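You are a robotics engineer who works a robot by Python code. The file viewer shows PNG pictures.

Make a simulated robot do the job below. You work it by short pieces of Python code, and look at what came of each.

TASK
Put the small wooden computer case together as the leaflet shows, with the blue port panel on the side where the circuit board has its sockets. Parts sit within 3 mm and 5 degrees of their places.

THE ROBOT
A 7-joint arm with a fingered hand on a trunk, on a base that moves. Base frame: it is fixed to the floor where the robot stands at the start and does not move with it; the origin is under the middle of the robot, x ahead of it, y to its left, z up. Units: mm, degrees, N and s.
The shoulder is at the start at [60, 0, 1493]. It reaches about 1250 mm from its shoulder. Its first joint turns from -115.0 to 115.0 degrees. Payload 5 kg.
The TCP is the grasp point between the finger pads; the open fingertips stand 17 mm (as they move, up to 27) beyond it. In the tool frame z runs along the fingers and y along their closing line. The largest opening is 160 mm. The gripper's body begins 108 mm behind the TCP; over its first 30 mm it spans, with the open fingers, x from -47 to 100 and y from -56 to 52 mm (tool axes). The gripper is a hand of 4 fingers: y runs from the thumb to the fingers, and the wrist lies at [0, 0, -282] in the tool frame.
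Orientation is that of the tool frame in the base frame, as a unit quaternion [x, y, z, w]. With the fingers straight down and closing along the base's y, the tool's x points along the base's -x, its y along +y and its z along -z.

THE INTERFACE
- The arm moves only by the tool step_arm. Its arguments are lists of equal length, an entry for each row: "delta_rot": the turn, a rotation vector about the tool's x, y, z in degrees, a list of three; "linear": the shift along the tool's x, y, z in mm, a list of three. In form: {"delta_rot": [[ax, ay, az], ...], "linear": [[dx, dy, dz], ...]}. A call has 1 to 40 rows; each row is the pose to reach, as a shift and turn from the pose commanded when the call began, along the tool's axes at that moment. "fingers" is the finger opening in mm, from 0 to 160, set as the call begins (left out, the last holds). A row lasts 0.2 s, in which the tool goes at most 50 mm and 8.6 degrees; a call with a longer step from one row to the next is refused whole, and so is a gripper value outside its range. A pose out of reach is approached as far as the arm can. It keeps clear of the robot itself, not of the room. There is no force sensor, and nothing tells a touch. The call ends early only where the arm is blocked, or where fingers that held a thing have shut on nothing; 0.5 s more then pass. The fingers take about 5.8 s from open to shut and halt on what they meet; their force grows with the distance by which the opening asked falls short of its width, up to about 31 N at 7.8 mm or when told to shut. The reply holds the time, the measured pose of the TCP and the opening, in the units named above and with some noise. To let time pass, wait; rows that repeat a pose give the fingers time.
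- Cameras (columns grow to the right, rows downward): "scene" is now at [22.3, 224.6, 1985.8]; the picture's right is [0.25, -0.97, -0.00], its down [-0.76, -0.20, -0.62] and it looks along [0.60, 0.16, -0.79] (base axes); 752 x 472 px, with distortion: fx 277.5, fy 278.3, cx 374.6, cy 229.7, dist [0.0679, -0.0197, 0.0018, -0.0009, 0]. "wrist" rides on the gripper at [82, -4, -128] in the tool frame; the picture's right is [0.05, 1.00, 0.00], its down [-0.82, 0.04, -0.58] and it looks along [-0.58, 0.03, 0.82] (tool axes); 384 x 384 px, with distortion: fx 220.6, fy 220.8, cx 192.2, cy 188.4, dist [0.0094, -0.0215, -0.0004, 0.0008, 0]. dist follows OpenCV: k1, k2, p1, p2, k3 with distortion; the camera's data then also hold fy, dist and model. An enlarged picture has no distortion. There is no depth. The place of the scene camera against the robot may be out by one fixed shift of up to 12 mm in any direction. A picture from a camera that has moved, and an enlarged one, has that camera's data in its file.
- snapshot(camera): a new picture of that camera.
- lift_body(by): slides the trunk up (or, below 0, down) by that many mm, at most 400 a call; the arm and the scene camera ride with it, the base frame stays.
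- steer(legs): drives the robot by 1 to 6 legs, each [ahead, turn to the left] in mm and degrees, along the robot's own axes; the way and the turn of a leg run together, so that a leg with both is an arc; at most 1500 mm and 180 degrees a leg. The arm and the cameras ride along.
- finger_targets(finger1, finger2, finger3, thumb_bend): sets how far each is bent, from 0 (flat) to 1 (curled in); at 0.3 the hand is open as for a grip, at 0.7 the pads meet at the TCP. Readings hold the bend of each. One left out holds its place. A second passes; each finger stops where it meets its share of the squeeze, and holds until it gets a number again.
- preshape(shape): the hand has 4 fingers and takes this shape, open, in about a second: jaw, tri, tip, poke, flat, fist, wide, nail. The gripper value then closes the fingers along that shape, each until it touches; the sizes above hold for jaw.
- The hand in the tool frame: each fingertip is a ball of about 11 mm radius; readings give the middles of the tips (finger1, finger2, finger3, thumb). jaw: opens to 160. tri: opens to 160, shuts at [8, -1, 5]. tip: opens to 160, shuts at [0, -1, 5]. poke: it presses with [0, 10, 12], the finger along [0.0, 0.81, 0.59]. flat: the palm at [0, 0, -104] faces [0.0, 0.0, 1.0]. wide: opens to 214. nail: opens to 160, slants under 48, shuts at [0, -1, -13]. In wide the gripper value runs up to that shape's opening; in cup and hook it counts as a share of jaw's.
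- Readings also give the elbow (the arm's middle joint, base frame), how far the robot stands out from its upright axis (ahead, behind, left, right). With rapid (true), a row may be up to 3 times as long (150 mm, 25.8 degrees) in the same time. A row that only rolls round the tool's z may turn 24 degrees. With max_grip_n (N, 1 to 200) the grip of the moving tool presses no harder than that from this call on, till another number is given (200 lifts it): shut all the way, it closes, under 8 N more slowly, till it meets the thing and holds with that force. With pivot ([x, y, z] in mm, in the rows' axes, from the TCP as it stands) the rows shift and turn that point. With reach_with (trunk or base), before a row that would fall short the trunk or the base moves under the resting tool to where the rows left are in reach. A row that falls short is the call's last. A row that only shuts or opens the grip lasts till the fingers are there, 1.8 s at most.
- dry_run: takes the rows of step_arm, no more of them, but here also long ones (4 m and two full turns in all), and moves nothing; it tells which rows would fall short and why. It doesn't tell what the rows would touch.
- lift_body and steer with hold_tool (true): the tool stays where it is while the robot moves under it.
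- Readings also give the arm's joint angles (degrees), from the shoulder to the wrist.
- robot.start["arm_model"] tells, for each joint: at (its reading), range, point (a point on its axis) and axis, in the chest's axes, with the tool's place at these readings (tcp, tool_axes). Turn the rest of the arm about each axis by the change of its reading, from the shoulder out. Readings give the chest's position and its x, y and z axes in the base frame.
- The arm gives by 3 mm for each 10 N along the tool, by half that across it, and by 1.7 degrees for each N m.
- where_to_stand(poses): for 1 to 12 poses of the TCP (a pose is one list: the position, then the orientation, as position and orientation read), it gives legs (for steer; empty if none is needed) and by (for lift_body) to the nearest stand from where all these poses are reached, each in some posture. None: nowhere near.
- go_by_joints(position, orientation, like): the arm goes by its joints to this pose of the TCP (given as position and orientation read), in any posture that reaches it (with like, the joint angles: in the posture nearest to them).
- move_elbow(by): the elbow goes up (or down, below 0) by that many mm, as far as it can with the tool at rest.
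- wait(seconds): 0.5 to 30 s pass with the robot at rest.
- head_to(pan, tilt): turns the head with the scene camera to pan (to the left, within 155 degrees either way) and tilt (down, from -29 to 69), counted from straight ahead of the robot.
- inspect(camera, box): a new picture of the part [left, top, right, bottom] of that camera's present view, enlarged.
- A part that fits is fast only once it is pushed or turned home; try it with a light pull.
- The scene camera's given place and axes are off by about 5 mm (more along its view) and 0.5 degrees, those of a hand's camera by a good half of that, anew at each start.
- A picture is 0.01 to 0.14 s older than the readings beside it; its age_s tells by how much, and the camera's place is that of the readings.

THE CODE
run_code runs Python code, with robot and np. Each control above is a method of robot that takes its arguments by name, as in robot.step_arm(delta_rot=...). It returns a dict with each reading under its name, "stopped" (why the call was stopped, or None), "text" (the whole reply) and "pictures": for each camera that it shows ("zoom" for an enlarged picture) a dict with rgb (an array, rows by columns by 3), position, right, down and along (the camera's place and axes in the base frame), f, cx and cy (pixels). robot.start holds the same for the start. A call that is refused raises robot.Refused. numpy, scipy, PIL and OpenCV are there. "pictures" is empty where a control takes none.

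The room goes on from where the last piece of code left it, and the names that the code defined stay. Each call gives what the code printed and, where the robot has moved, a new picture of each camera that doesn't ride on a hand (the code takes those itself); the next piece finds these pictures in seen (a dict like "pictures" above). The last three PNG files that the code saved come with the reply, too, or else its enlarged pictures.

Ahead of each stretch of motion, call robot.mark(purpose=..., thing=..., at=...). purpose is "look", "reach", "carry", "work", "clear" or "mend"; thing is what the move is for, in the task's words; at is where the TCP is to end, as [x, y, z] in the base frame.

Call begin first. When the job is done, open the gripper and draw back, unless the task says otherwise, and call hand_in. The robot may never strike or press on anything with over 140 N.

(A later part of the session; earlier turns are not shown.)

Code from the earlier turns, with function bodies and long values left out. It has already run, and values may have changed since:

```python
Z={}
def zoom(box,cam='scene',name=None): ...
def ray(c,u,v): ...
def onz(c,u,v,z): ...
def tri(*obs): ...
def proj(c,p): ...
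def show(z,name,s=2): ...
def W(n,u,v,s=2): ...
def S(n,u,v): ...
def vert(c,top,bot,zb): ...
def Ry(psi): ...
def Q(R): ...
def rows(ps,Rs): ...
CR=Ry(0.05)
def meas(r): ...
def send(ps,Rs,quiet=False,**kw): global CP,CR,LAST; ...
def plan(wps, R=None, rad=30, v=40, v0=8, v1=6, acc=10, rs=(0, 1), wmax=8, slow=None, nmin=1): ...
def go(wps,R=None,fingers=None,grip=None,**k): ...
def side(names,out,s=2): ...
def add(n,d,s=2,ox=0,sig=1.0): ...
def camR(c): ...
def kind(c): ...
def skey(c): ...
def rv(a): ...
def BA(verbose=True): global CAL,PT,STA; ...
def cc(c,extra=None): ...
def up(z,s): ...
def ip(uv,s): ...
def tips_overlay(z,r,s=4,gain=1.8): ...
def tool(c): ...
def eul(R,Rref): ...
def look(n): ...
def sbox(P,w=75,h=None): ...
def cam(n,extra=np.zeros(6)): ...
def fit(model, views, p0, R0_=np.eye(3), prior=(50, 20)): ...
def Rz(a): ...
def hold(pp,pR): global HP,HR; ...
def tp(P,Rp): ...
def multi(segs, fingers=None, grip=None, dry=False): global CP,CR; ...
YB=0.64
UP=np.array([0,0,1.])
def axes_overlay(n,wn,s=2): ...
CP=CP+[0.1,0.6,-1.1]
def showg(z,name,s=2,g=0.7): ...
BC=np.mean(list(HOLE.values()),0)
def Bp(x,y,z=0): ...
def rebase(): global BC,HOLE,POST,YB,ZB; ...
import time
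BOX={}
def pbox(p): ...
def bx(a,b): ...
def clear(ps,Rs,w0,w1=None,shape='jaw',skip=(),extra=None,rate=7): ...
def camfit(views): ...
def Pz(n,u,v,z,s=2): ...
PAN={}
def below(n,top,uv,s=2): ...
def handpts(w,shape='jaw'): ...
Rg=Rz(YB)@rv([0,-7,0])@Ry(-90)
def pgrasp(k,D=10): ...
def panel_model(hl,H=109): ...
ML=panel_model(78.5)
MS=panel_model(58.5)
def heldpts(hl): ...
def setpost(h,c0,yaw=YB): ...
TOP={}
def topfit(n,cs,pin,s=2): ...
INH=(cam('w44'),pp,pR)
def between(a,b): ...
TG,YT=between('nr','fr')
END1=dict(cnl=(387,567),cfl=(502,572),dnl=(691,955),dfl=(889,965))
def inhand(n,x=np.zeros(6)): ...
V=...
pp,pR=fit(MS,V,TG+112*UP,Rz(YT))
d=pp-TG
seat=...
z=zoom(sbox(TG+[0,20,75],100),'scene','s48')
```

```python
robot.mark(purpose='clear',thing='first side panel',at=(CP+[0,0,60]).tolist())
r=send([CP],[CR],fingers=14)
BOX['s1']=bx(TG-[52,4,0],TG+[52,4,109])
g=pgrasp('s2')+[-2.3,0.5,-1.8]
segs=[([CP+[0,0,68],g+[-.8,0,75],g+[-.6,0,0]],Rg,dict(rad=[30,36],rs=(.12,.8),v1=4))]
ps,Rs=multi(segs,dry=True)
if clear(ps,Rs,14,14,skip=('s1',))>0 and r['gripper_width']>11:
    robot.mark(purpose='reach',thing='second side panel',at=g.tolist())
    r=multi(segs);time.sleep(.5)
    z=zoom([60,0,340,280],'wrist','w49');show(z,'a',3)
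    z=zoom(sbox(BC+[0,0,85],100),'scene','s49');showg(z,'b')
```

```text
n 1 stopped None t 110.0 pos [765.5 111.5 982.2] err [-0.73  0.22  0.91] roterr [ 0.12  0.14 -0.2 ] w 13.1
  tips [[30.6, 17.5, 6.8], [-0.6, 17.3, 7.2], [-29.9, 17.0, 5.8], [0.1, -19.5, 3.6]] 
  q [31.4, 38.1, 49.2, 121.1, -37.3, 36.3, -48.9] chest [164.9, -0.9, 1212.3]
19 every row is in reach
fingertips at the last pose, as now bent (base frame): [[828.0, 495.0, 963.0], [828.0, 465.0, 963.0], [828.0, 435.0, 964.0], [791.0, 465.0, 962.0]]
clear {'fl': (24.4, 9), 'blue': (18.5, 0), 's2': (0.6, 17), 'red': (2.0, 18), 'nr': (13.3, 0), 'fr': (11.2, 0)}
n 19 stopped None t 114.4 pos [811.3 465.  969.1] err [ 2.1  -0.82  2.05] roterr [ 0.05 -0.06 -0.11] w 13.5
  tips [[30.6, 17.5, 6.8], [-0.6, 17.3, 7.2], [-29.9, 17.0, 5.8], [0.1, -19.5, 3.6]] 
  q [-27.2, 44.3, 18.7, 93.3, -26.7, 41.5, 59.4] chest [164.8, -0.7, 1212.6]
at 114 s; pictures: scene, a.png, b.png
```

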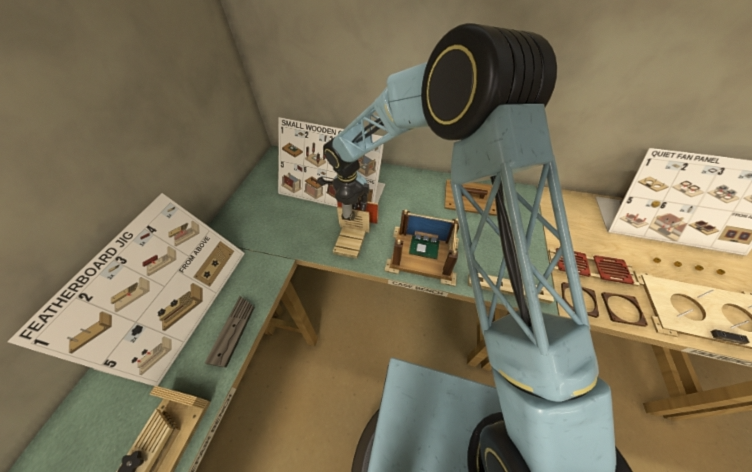

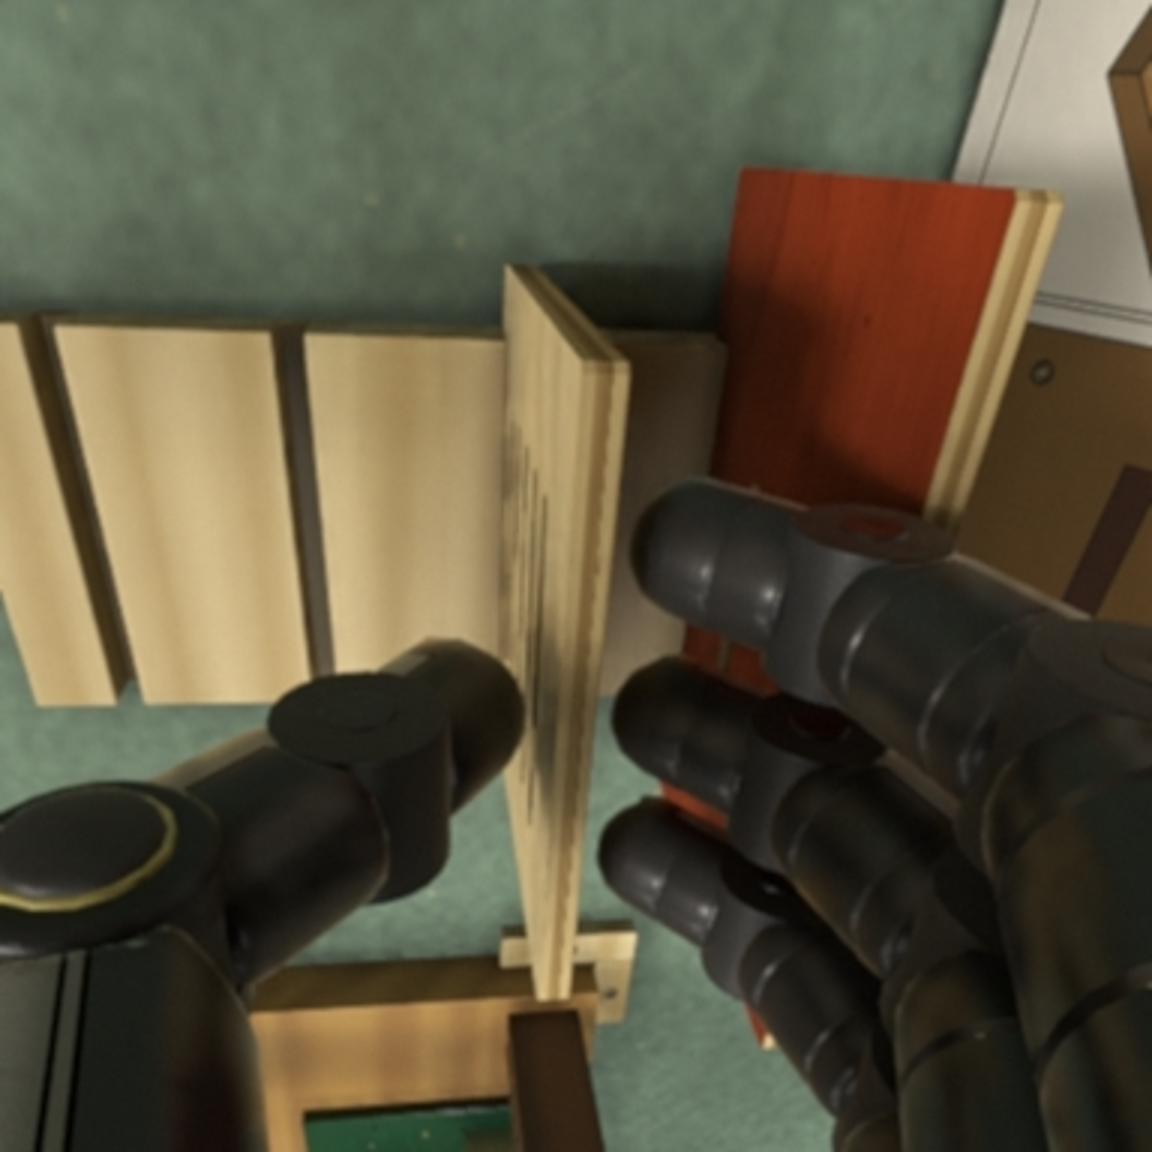

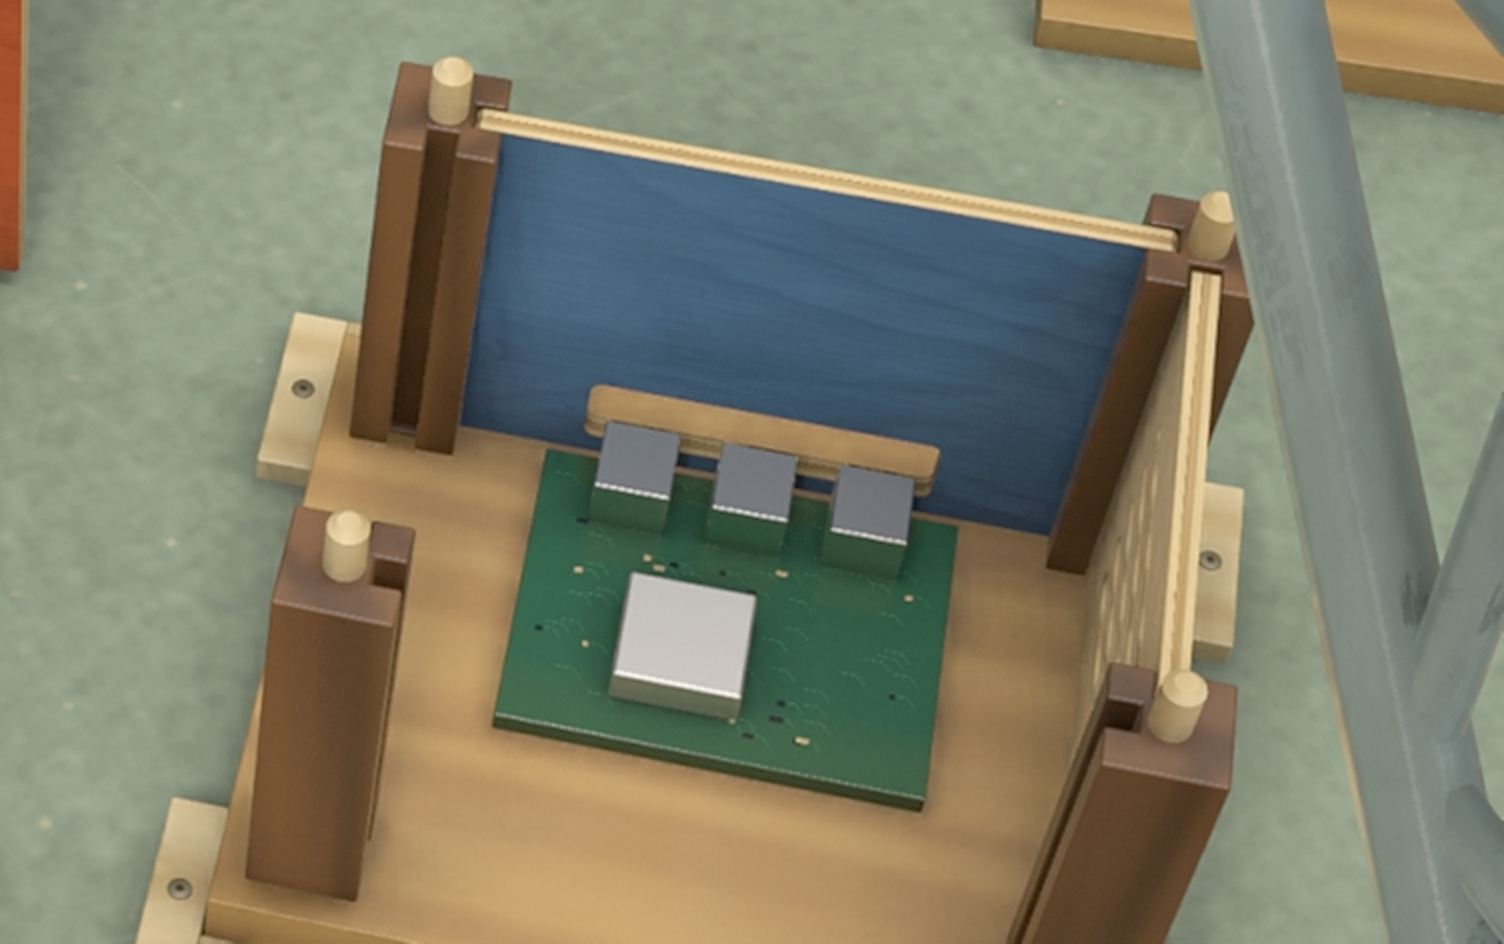

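```python
off=np.mean([Pz('s49',*uv,PT[k][2])-PT[k] for k,uv in dict(sLf=(303,388),sLn=(179,888),sRf=(1210,560),qpad=(578,569)).items()],0);print('off',off)
for h,cs,pin in [('fl',dict(tnl=(384,144),tnr=(494,161),tfl=(402,61),tfr=(512,80)),(454,67)),('nl',dict(tnl=(272,602),tnr=(393,623),tfl=(296,505),tfr=(416,528)),(349,522)),('nr',dict(tnl=(1103,766),tnr=(1231,789),tfl=(1111,662),tfr=(1238,686)),(1186,681))]:
    a,ya=topfit('s49',cs,pin);print(h,a-off-TOP[h]);setpost(h,a-off,(ya+YB)/2)
b=CP+[-.5,0,0]
r=send([b]*3,[CR]*3,fingers=0,max_grip_n=18)
robot.mark(purpose='carry',thing='second side panel',at=(Bp(0,85,101)).tolist())
r=send([b+[0,0,d] for d in (3,9,17,27,36)],[CR]*5);time.sleep(.6)
z=zoom([60,0,340,280],'wrist','w50');show(z,'a',3)
z=zoom(sbox(g-[35,0,25],90),'scene','s50');show(z,'b')
```

```text
off [ 0.89 -0.21  0.  ]
[829.08 280.17 881.46] [ 828.93  280.11 1005.96] 1.43
fl [-0.14 -0.24 62.25]
[699.18 278.49 881.46] [ 699.04  278.51 1005.96] 0.76
nl [ 0.66  0.22 62.25]
[701.03 108.58 881.46] [ 701.62  108.89 1005.96] 1.16
nr [ 0.65 -0.15 62.25]
n 3 stopped None t 116.0 pos [811.1 465.2 968.7] err [ 2.4  -0.62  1.65] roterr [ 0.05 -0.06 -0.11] w 1.0
  tips [[30.2, 9.3, 6.4], [0.0, 10.1, 6.3], [-29.8, 9.7, 6.2], [0.1, -13.6, 4.7]] 
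  q [-27.3, 44.3, 18.7, 93.4, -26.7, 41.5, 59.4] chest [165.0, -0.6, 1212.5]
n 5 stopped None t 117.5 pos [ 809.8  466.1 1004.3] err [1.1  0.28 1.25] roterr [ 0.12 -0.13 -0.02] w 1.0
  tips [[30.0, 9.3, 6.6], [0.0, 10.1, 6.3], [-29.8, 9.7, 6.2], [0.1, -13.6, 4.7]] 
  q [-25.9, 41.9, 20.7, 92.8, -26.3, 44.6, 58.9] chest [165.1, -0.6, 1212.9]
at 117 s; pictures: scene, a.png, b.png
```

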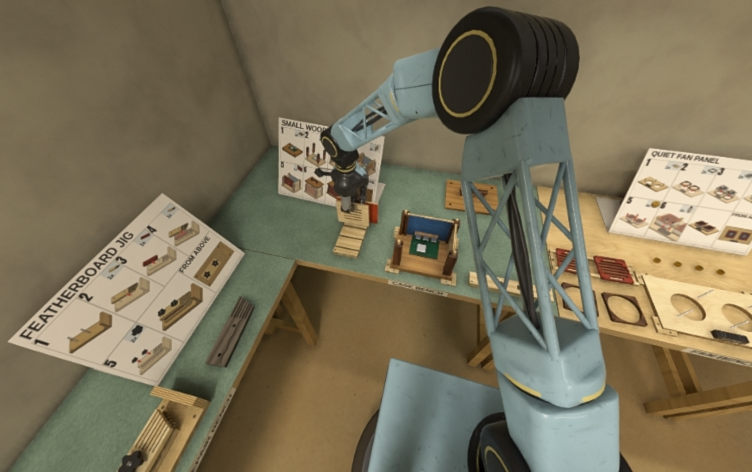

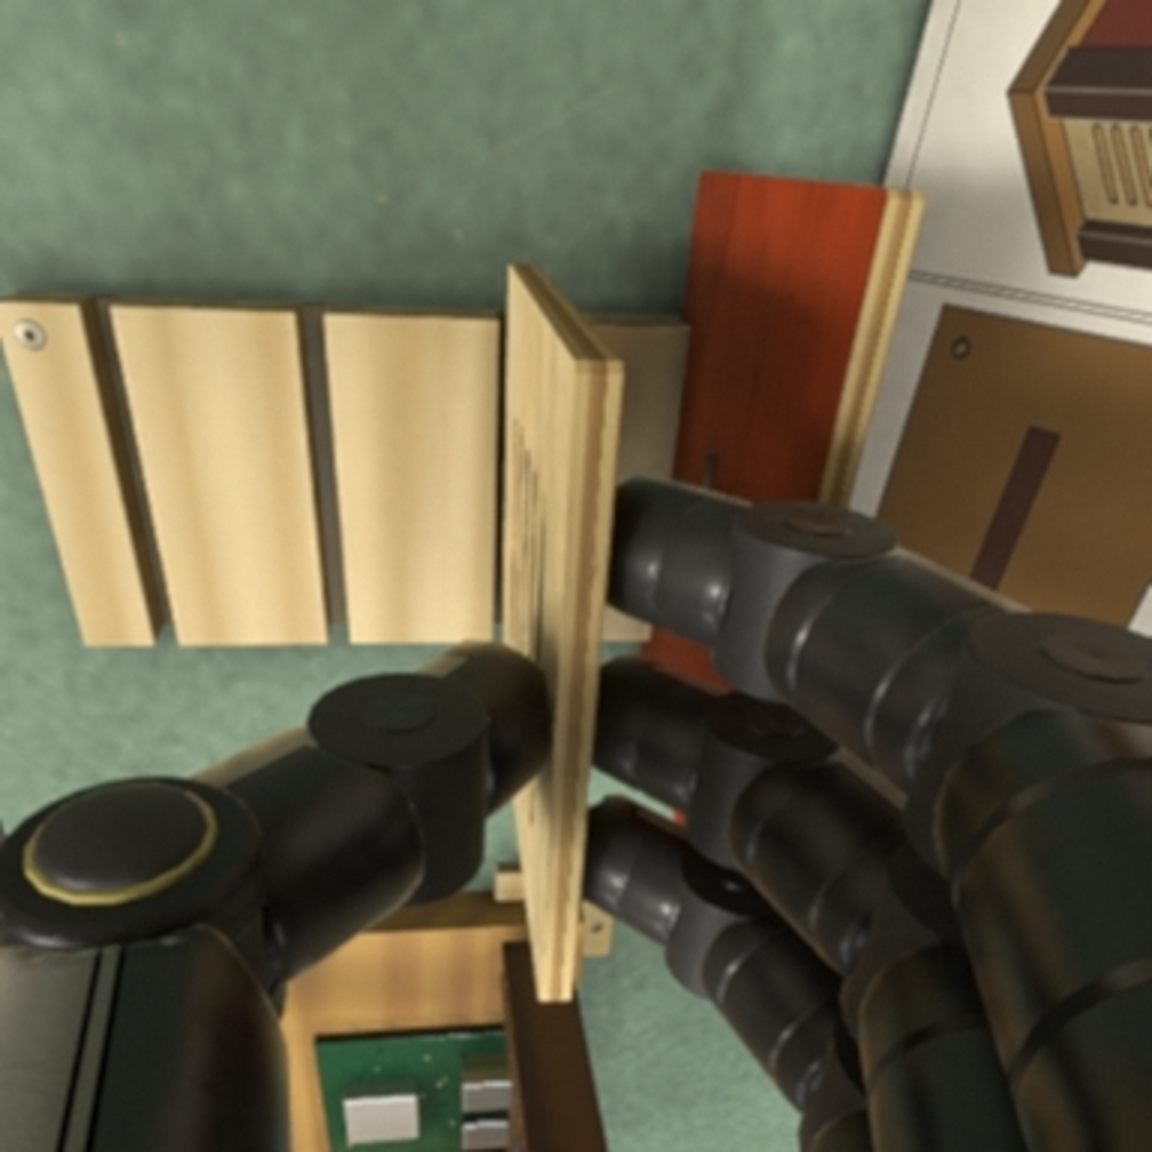

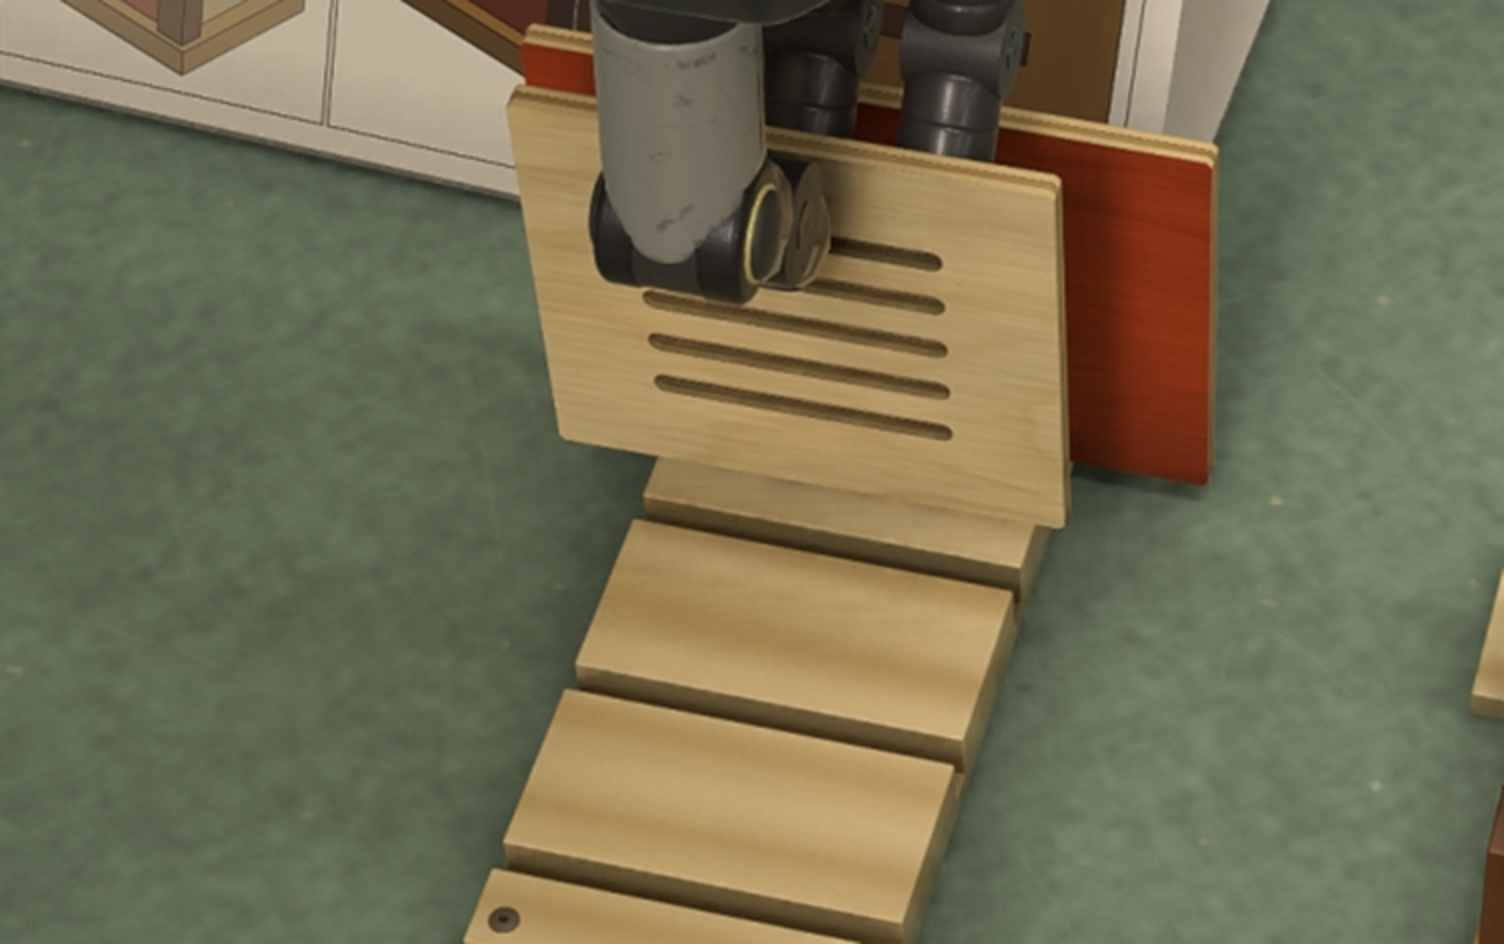

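```python
import inspect as _i
V=[('w50',3,0,dict(tnl=(576,357),tfl=(624,360),tnr=(540,1001),tfr=(572,1002),bnl=(508,263),bfl=(533,265)),dict(ps=(30,334))),
   ('s50',2,0,dict(tnl=(505,106),tfl=(516,83),tnr=(1054,198),tfr=(1061,174),bnl=(559,438),bnr=(1064,530)),dict(ps=(503,919)))]
pp,pR=fit(MS,V,PAN['s2']-73*UP)
print(pp,eul(pR),CP)
print(PAN)
print(MS)
print(BOX.keys())
```

```text
pose [810.95 466.4  902.51] rot [-0.06 -0.69  1.34] sd [0.36 0.28 0.42 0.1  0.14 0.13]
 cam [[-0.26, 0.06, -0.06, -0.01, -0.02, -0.01], [0.7, 0.77, 0.16, 0.0, 0.09, 0.06]] 
 res [ 0.1  1.4  0.3  0.4  0.4  0.7 -0.7 -0.8  0.1 -0.6  1.2 -1.2 -0.3  0.3 -0.9 -1.4 -2.6  0.6  0.1 -1.   0.1  1.3  0.6  1.6  0.8  0.   0.2 -0.7]
Traceback (most recent call last):
  File "code80", line 5, in <module>
    print(pp,eul(pR),CP)
             ~~~^^^^
TypeError: eul() missing 1 required positional argument: 'Rref'
at 117 s; pictures: none, as the robot has not moved
```

```python
print(pp,CP)
print(PAN)
print(MS)
for k,v in BOX.items(): print(k,v)
hold(pp,pR);TG,YT=between('nl','fl');print(TG,YT)
b,Rb=tp(TG,Rz(YT));print(b,Rb)
segs=[([[CP[0],CP[1],b[2]+158],b+158*UP,b+128*UP],Rb,dict(rad=[45,22],v=36,v0=8,v1=3,acc=8,rs=(.3,.92)))]
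ps,Rs=multi(segs,dry=True)
print(len(ps))
for p,R in zip(ps,Rs): print(np.round(p,1), np.round(np.degrees(np.arctan2(R[1,1],R[0,1])),1))
print(clear(ps,Rs,4,4,skip=('s2',),extra=heldpts(58.5)))
```

```text
[810.95 466.4  902.51] [ 808.7   465.82 1003.05]
{'blue': array([711.89, 464.29, 973.6 ]), 's1': array([761.99, 464.79, 973.6 ]), 's2': array([812.04, 465.32, 973.6 ]), 'red': array([861.93, 465.99, 973.6 ])}
{'tnl': array([ -3. ,  58.5, 109. ]), 'tnr': array([ -3. , -58.5, 109. ]), 'tfl': array([  3. ,  58.5, 109. ]), 'tfr': array([  3. , -58.5, 109. ]), 'bnl': array([-3. , 58.5,  0. ]), 'bnr': array([ -3. , -58.5,   0. ]), 'bfl': array([ 3. , 58.5,  0. ]), 'bfr': array([  3. , -58.5,   0. ]), 'cnl': array([-3. , 58.5,  1.2]), 'dnl': array([ -3. ,  58.5, 107.8]), 'cnr': array([ -3. , -58.5,   1.2]), 'dnr': array([ -3. , -58.5, 107.8]), 'cfl': array([ 3. , 58.5,  1.2]), 'dfl': array([  3. ,  58.5, 107.8]), 'cfr': array([  3. , -58.5,   1.2]), 'dfr': array([  3. , -58.5, 107.8])}
fl [(array([814.96, 267.47, 862.  ]), array([840.96, 293.47, 991.5 ])), (array([823.46, 275.97, 991.  ]), array([ 832.46,  284.97, 1006.5 ]))]
blue [(array([825.19, 123.45, 881.46]), array([833.19, 267.45, 990.46]))]
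s1 [(array([712.96, 105.7 , 881.46]), array([816.96, 113.7 , 990.46]))]
s2 [(array([808.74, 406.82, 864.6 ]), array([815.34, 523.82, 973.6 ]))]
red [(array([858.63, 387.49, 864.6 ]), array([865.23, 544.49, 973.6 ]))]
base [(array([677.,  89., 860.]), array([851. , 301. , 881.5]))]
pcb [(array([740., 145., 860.]), array([821., 246., 902.]))]
bench [(array([ 630., -900.,  820.]), array([1300. ,  900. ,  860.5]))]
nl [(array([684.96, 265.93, 862.  ]), array([710.96, 291.93, 991.5 ])), (array([693.46, 274.43, 991.  ]), array([ 702.46,  283.43, 1006.5 ]))]
nr [(array([686.98,  95.94, 862.  ]), array([712.98, 121.94, 991.5 ])), (array([695.48, 104.44, 991.  ]), array([ 704.48,  113.44, 1006.5 ]))]
fr [(array([816.97,  97.49, 862.  ]), array([842.97, 123.49, 991.5 ])), (array([825.47, 105.99, 991.  ]), array([ 834.47,  114.99, 1006.5 ]))]
held at [  0.56 -10.02 100.06]
[763.17 279.53 881.46] 90.72545875121142
[763.83 278.48 982.02] [[-1.   -0.   -0.  ]
 [-0.    0.99  0.11]
 [ 0.    0.11 -0.99]]
18 every row is in reach
fingertips at the last pose, as now bent (base frame): [[734.0, 287.0, 1106.0], [764.0, 288.0, 1106.0], [794.0, 288.0, 1106.0], [764.0, 264.0, 1106.0]]
18
[ 808.7  465.8 1014.9] 0.7
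[ 808.7  465.8 1034.6] 0.7
[ 808.7  465.8 1062.1] 0.7
[ 808.7  465.8 1095.7] 0.7
[ 807.2  459.6 1122.5] 6.2
[ 803.6  444.4 1135.9] 14.2
[ 799.6  427.8 1139.8] 22.1
[ 795.9  412.4 1140. ] 30.0
[ 792.4  397.7 1140. ] 37.9
[ 788.9  383.3 1140. ] 45.9
[ 785.5  369.  1140. ] 53.8
[ 782.   354.2 1140. ] 61.7
[ 778.2  338.6 1140. ] 69.6
[ 774.1  321.3 1140. ] 77.5
[ 769.   300.3 1140. ] 85.4
[ 764.5  281.3 1131.2] 90.1
[ 763.8  278.5 1116.9] 90.1
[ 763.8  278.5 1110. ] 90.1
clear {'fl': (4.6, 17), 'blue': (23.3, 17), 'red': (33.9, 0), 'nl': (4.9, 17)}
4.6
at 117 s; pictures: scene
```

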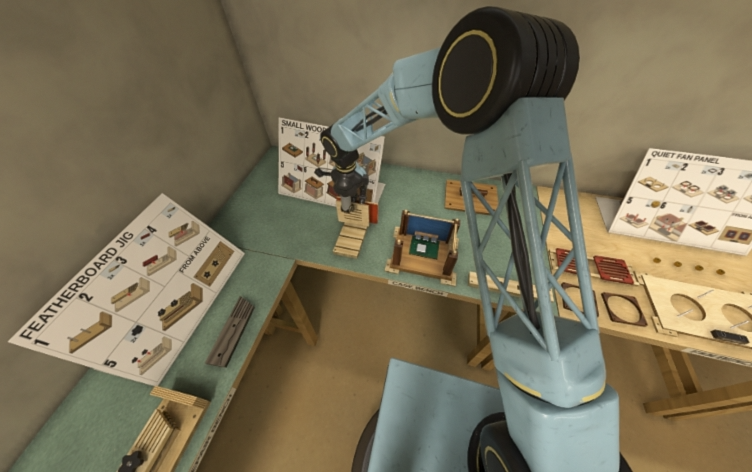

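```python
robot.mark(purpose='carry',thing='second side panel',at=[float(x) for x in b])
r=multi(segs)
import time;time.sleep(.7)
zoom([60,0,340,280],'wrist','w51');zoom([160,25,230,95],'wrist','wf51');zoom(sbox(TG+[0,0,160],90),'scene','s51')
show(Z['w51'],'a.png',3);show(Z['s51'],'b.png',2);show(Z['wf51'],'c.png',3)
```

```text
n 18 stopped None t 121.8 pos [ 763.1  276.8 1111.4] err [-0.73 -1.68  1.38] roterr [ 0.22 -0.05 -0.29] w 1.0
  tips [[30.0, 9.3, 6.6], [0.0, 10.1, 6.3], [-29.8, 9.7, 6.2], [0.1, -13.6, 4.7]] 
  q [16.0, 29.9, 52.1, 110.5, -23.7, 49.1, -43.1] chest [164.9, -0.7, 1212.4]
at 122 s; pictures: scene, a.png.png, b.png.png, c.png.png
```

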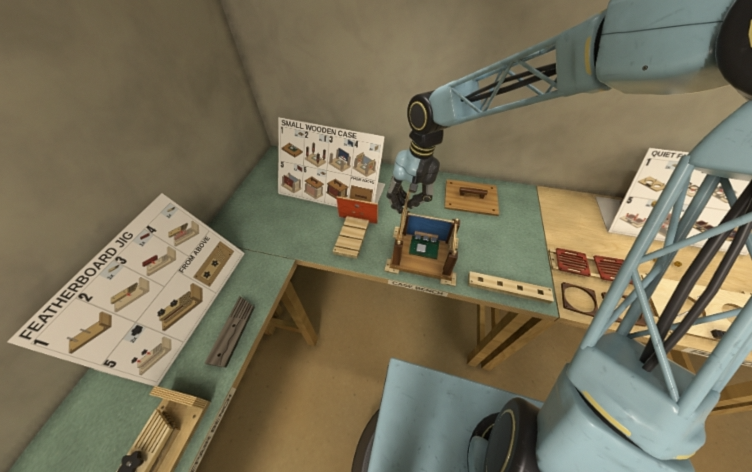

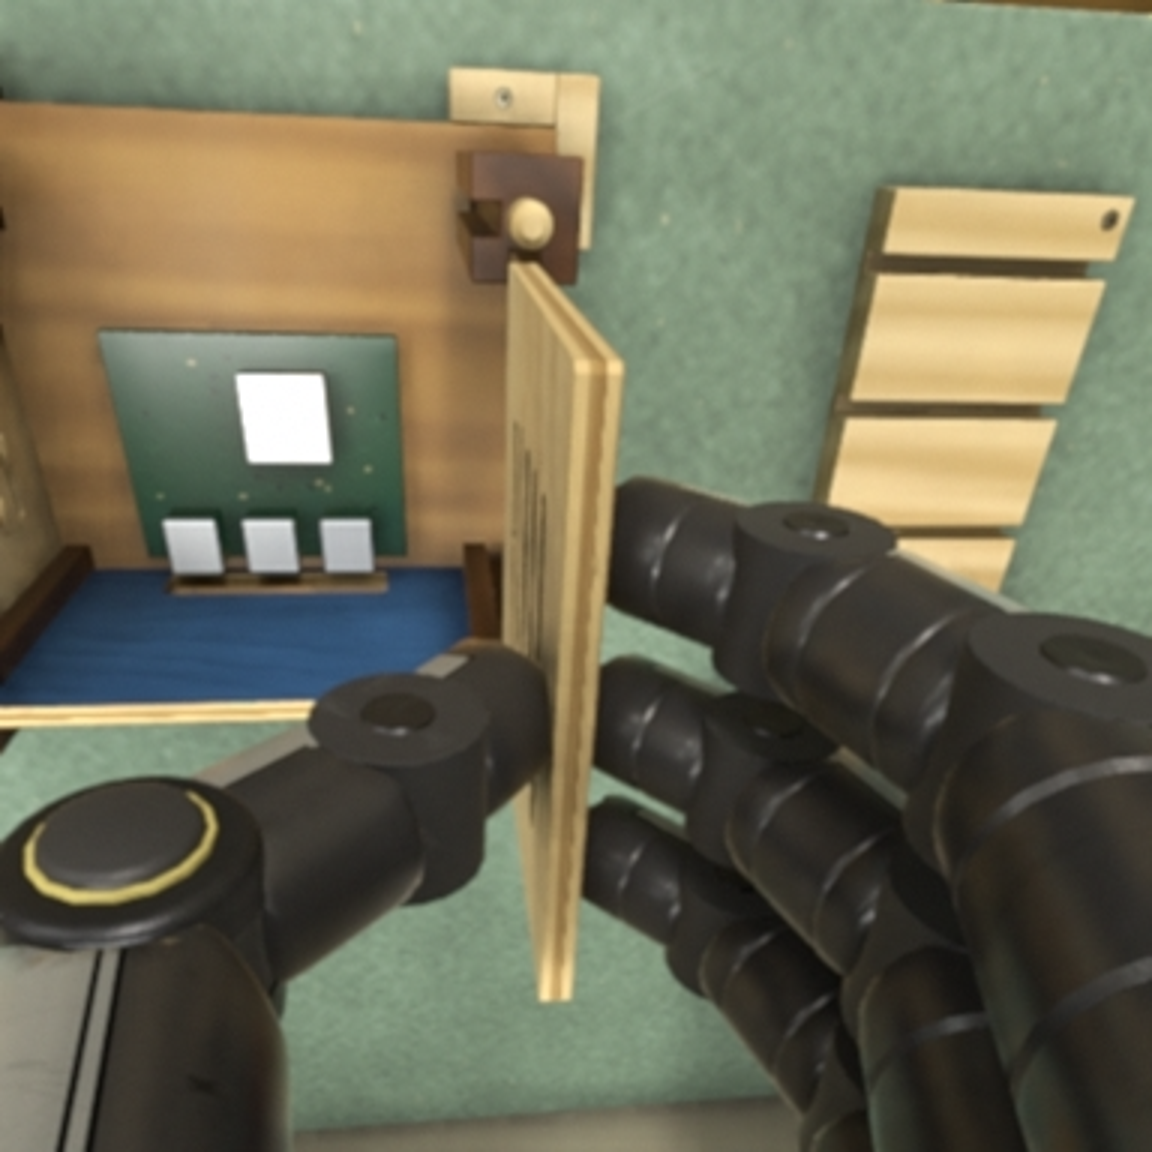

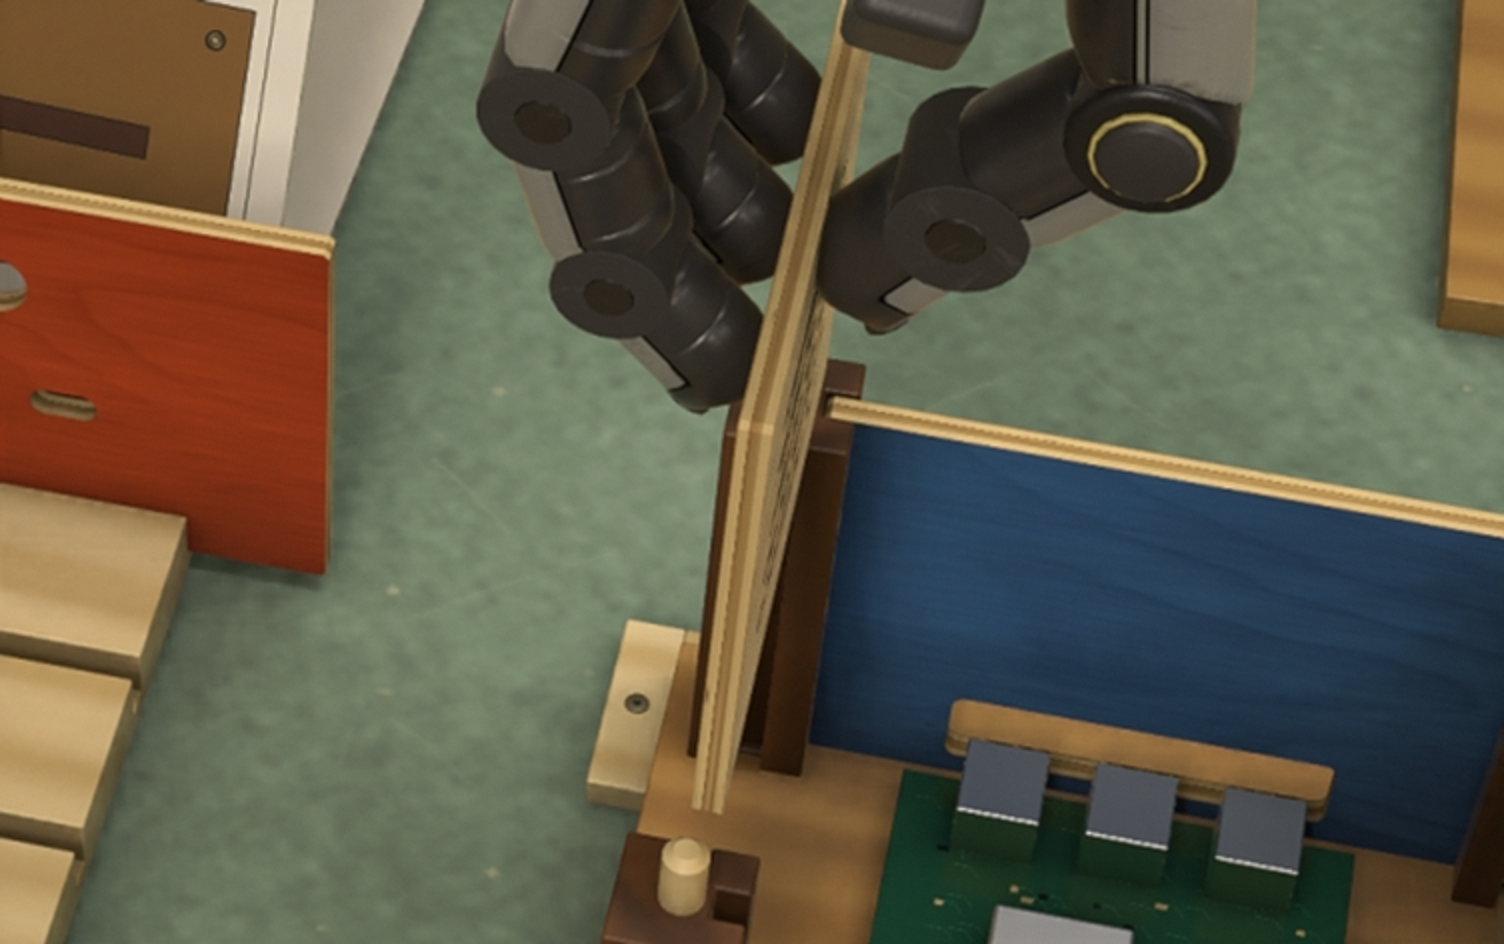

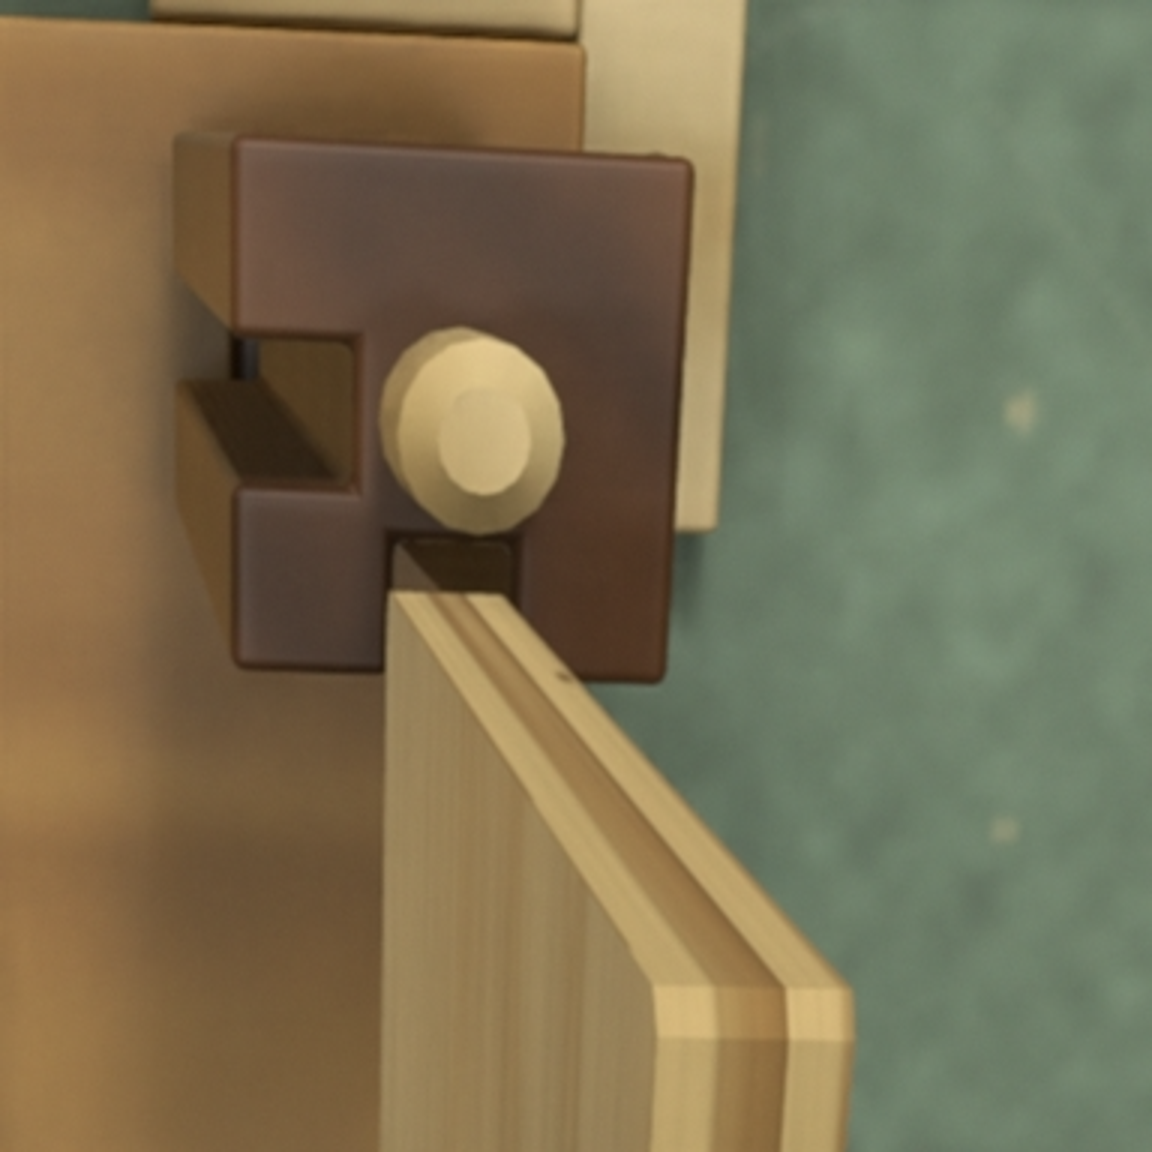

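```python
V=[('w51',3,0,dict(tnr=(540,1001),tfr=(572,1002)),dict(sNl=(504,97),ps=(1110,219))),
   ('wf51',3,0,dict(cnl=(390,591),cfl=(504,594),dnl=(655,984),dfl=(851,989)),dict(nltnl=(696,158),nltnr=(232,137),nltfl=(665,686),nltfr=(233,668),nlpin=(484,440))),
   ('s51',2,0,dict(dnl=(772,434),dfl=(738,430),cnl=(722,813),cfl=(692,808)),dict(nlpin=(686,846),nltfl=(628,832),nltfr=(760,857),fltnr=(848,453),fltfr=(866,366),sLf=(636,703)))]
pp,pR=fit(MS,V,TG+128*UP,Rz(YT))
print(pp-TG)
for e in (1,-1): print(pp+pR@np.array([0,58.5*e,0])-(TG+Rz(YT)@np.array([0,58.5*e,0])))
print(TOP)
```

```text
pose [ 763.61  277.2  1008.37] rot [ 0.24  0.25 -0.13] sd [0.09 0.18 0.32 0.07 0.07 0.15]
 cam [[-0.04, 0.3, 0.06, -0.01, -0.0, 0.0], [-0.05, -0.0, 0.02, 0.16, 0.02, -0.08]] 
 res [ 0.6  1.9 -0.5  0.3 -0.1 -0.5  0.9  0.3  0.8 -0.4 -1.2 -0.   0.4  0.4 -0.3 -0.1 -2.8  1.   0.4  1.3 -0.3 -4.1  2.4 -0.8 -0.1 -0.2  0.6  2.  -0.2  0.   0.3
  0.3 -1.  -0.6  0.8  2.5  0.1 -1.3 -0.6 -1.2 -0.8  1.6 -0.  -0.9  0.7 -0.8]
[  0.44  -2.33 126.9 ]
[  0.44  -2.2  127.16]
[  0.45  -2.46 126.65]
{'fl': array([828.11, 280.35, 881.46]), 'fr': array([830.14, 110.31, 881.46]), 'nr': array([700.43, 108.94, 881.46]), 'nl': array([698.22, 278.7 , 881.46])}
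at 122 s; pictures: none, as the robot has not moved
```

```python
hold(pp,pR);b,Rb=tp(TG,Rz(YT))
send([b+122*UP,b+115*UP,b+111.7*UP],[Rb,Rb,Rb])
time.sleep(.7)
zoom([60,0,340,280],'wrist','w52');zoom([160,25,230,95],'wrist','wf52');zoom(sbox(TG+[0,0,140],90),'scene','s52');zoom(sbox(TG+[0,0,109],50),'scene','sf52')
show(Z['sf52'],'a',2);show(Z['s52'],'b',2);show(Z['wf52'],'c',3)
```

```text
held at [  0.11 -12.45 100.9 ]
n 3 stopped None t 122.8 pos [ 764.4  281.8 1095.6] err [1.46 0.57 0.79] roterr [-0.23  0.09 -0.43] w 1.0
  tips [[30.0, 9.3, 6.6], [0.0, 10.1, 6.3], [-29.8, 9.7, 6.2], [0.1, -13.6, 4.7]] 
  q [14.2, 30.9, 50.6, 111.0, -25.2, 47.8, -41.5] chest [165.1, -0.7, 1212.4]
at 123 s; pictures: scene, a.png, b.png, c.png
```

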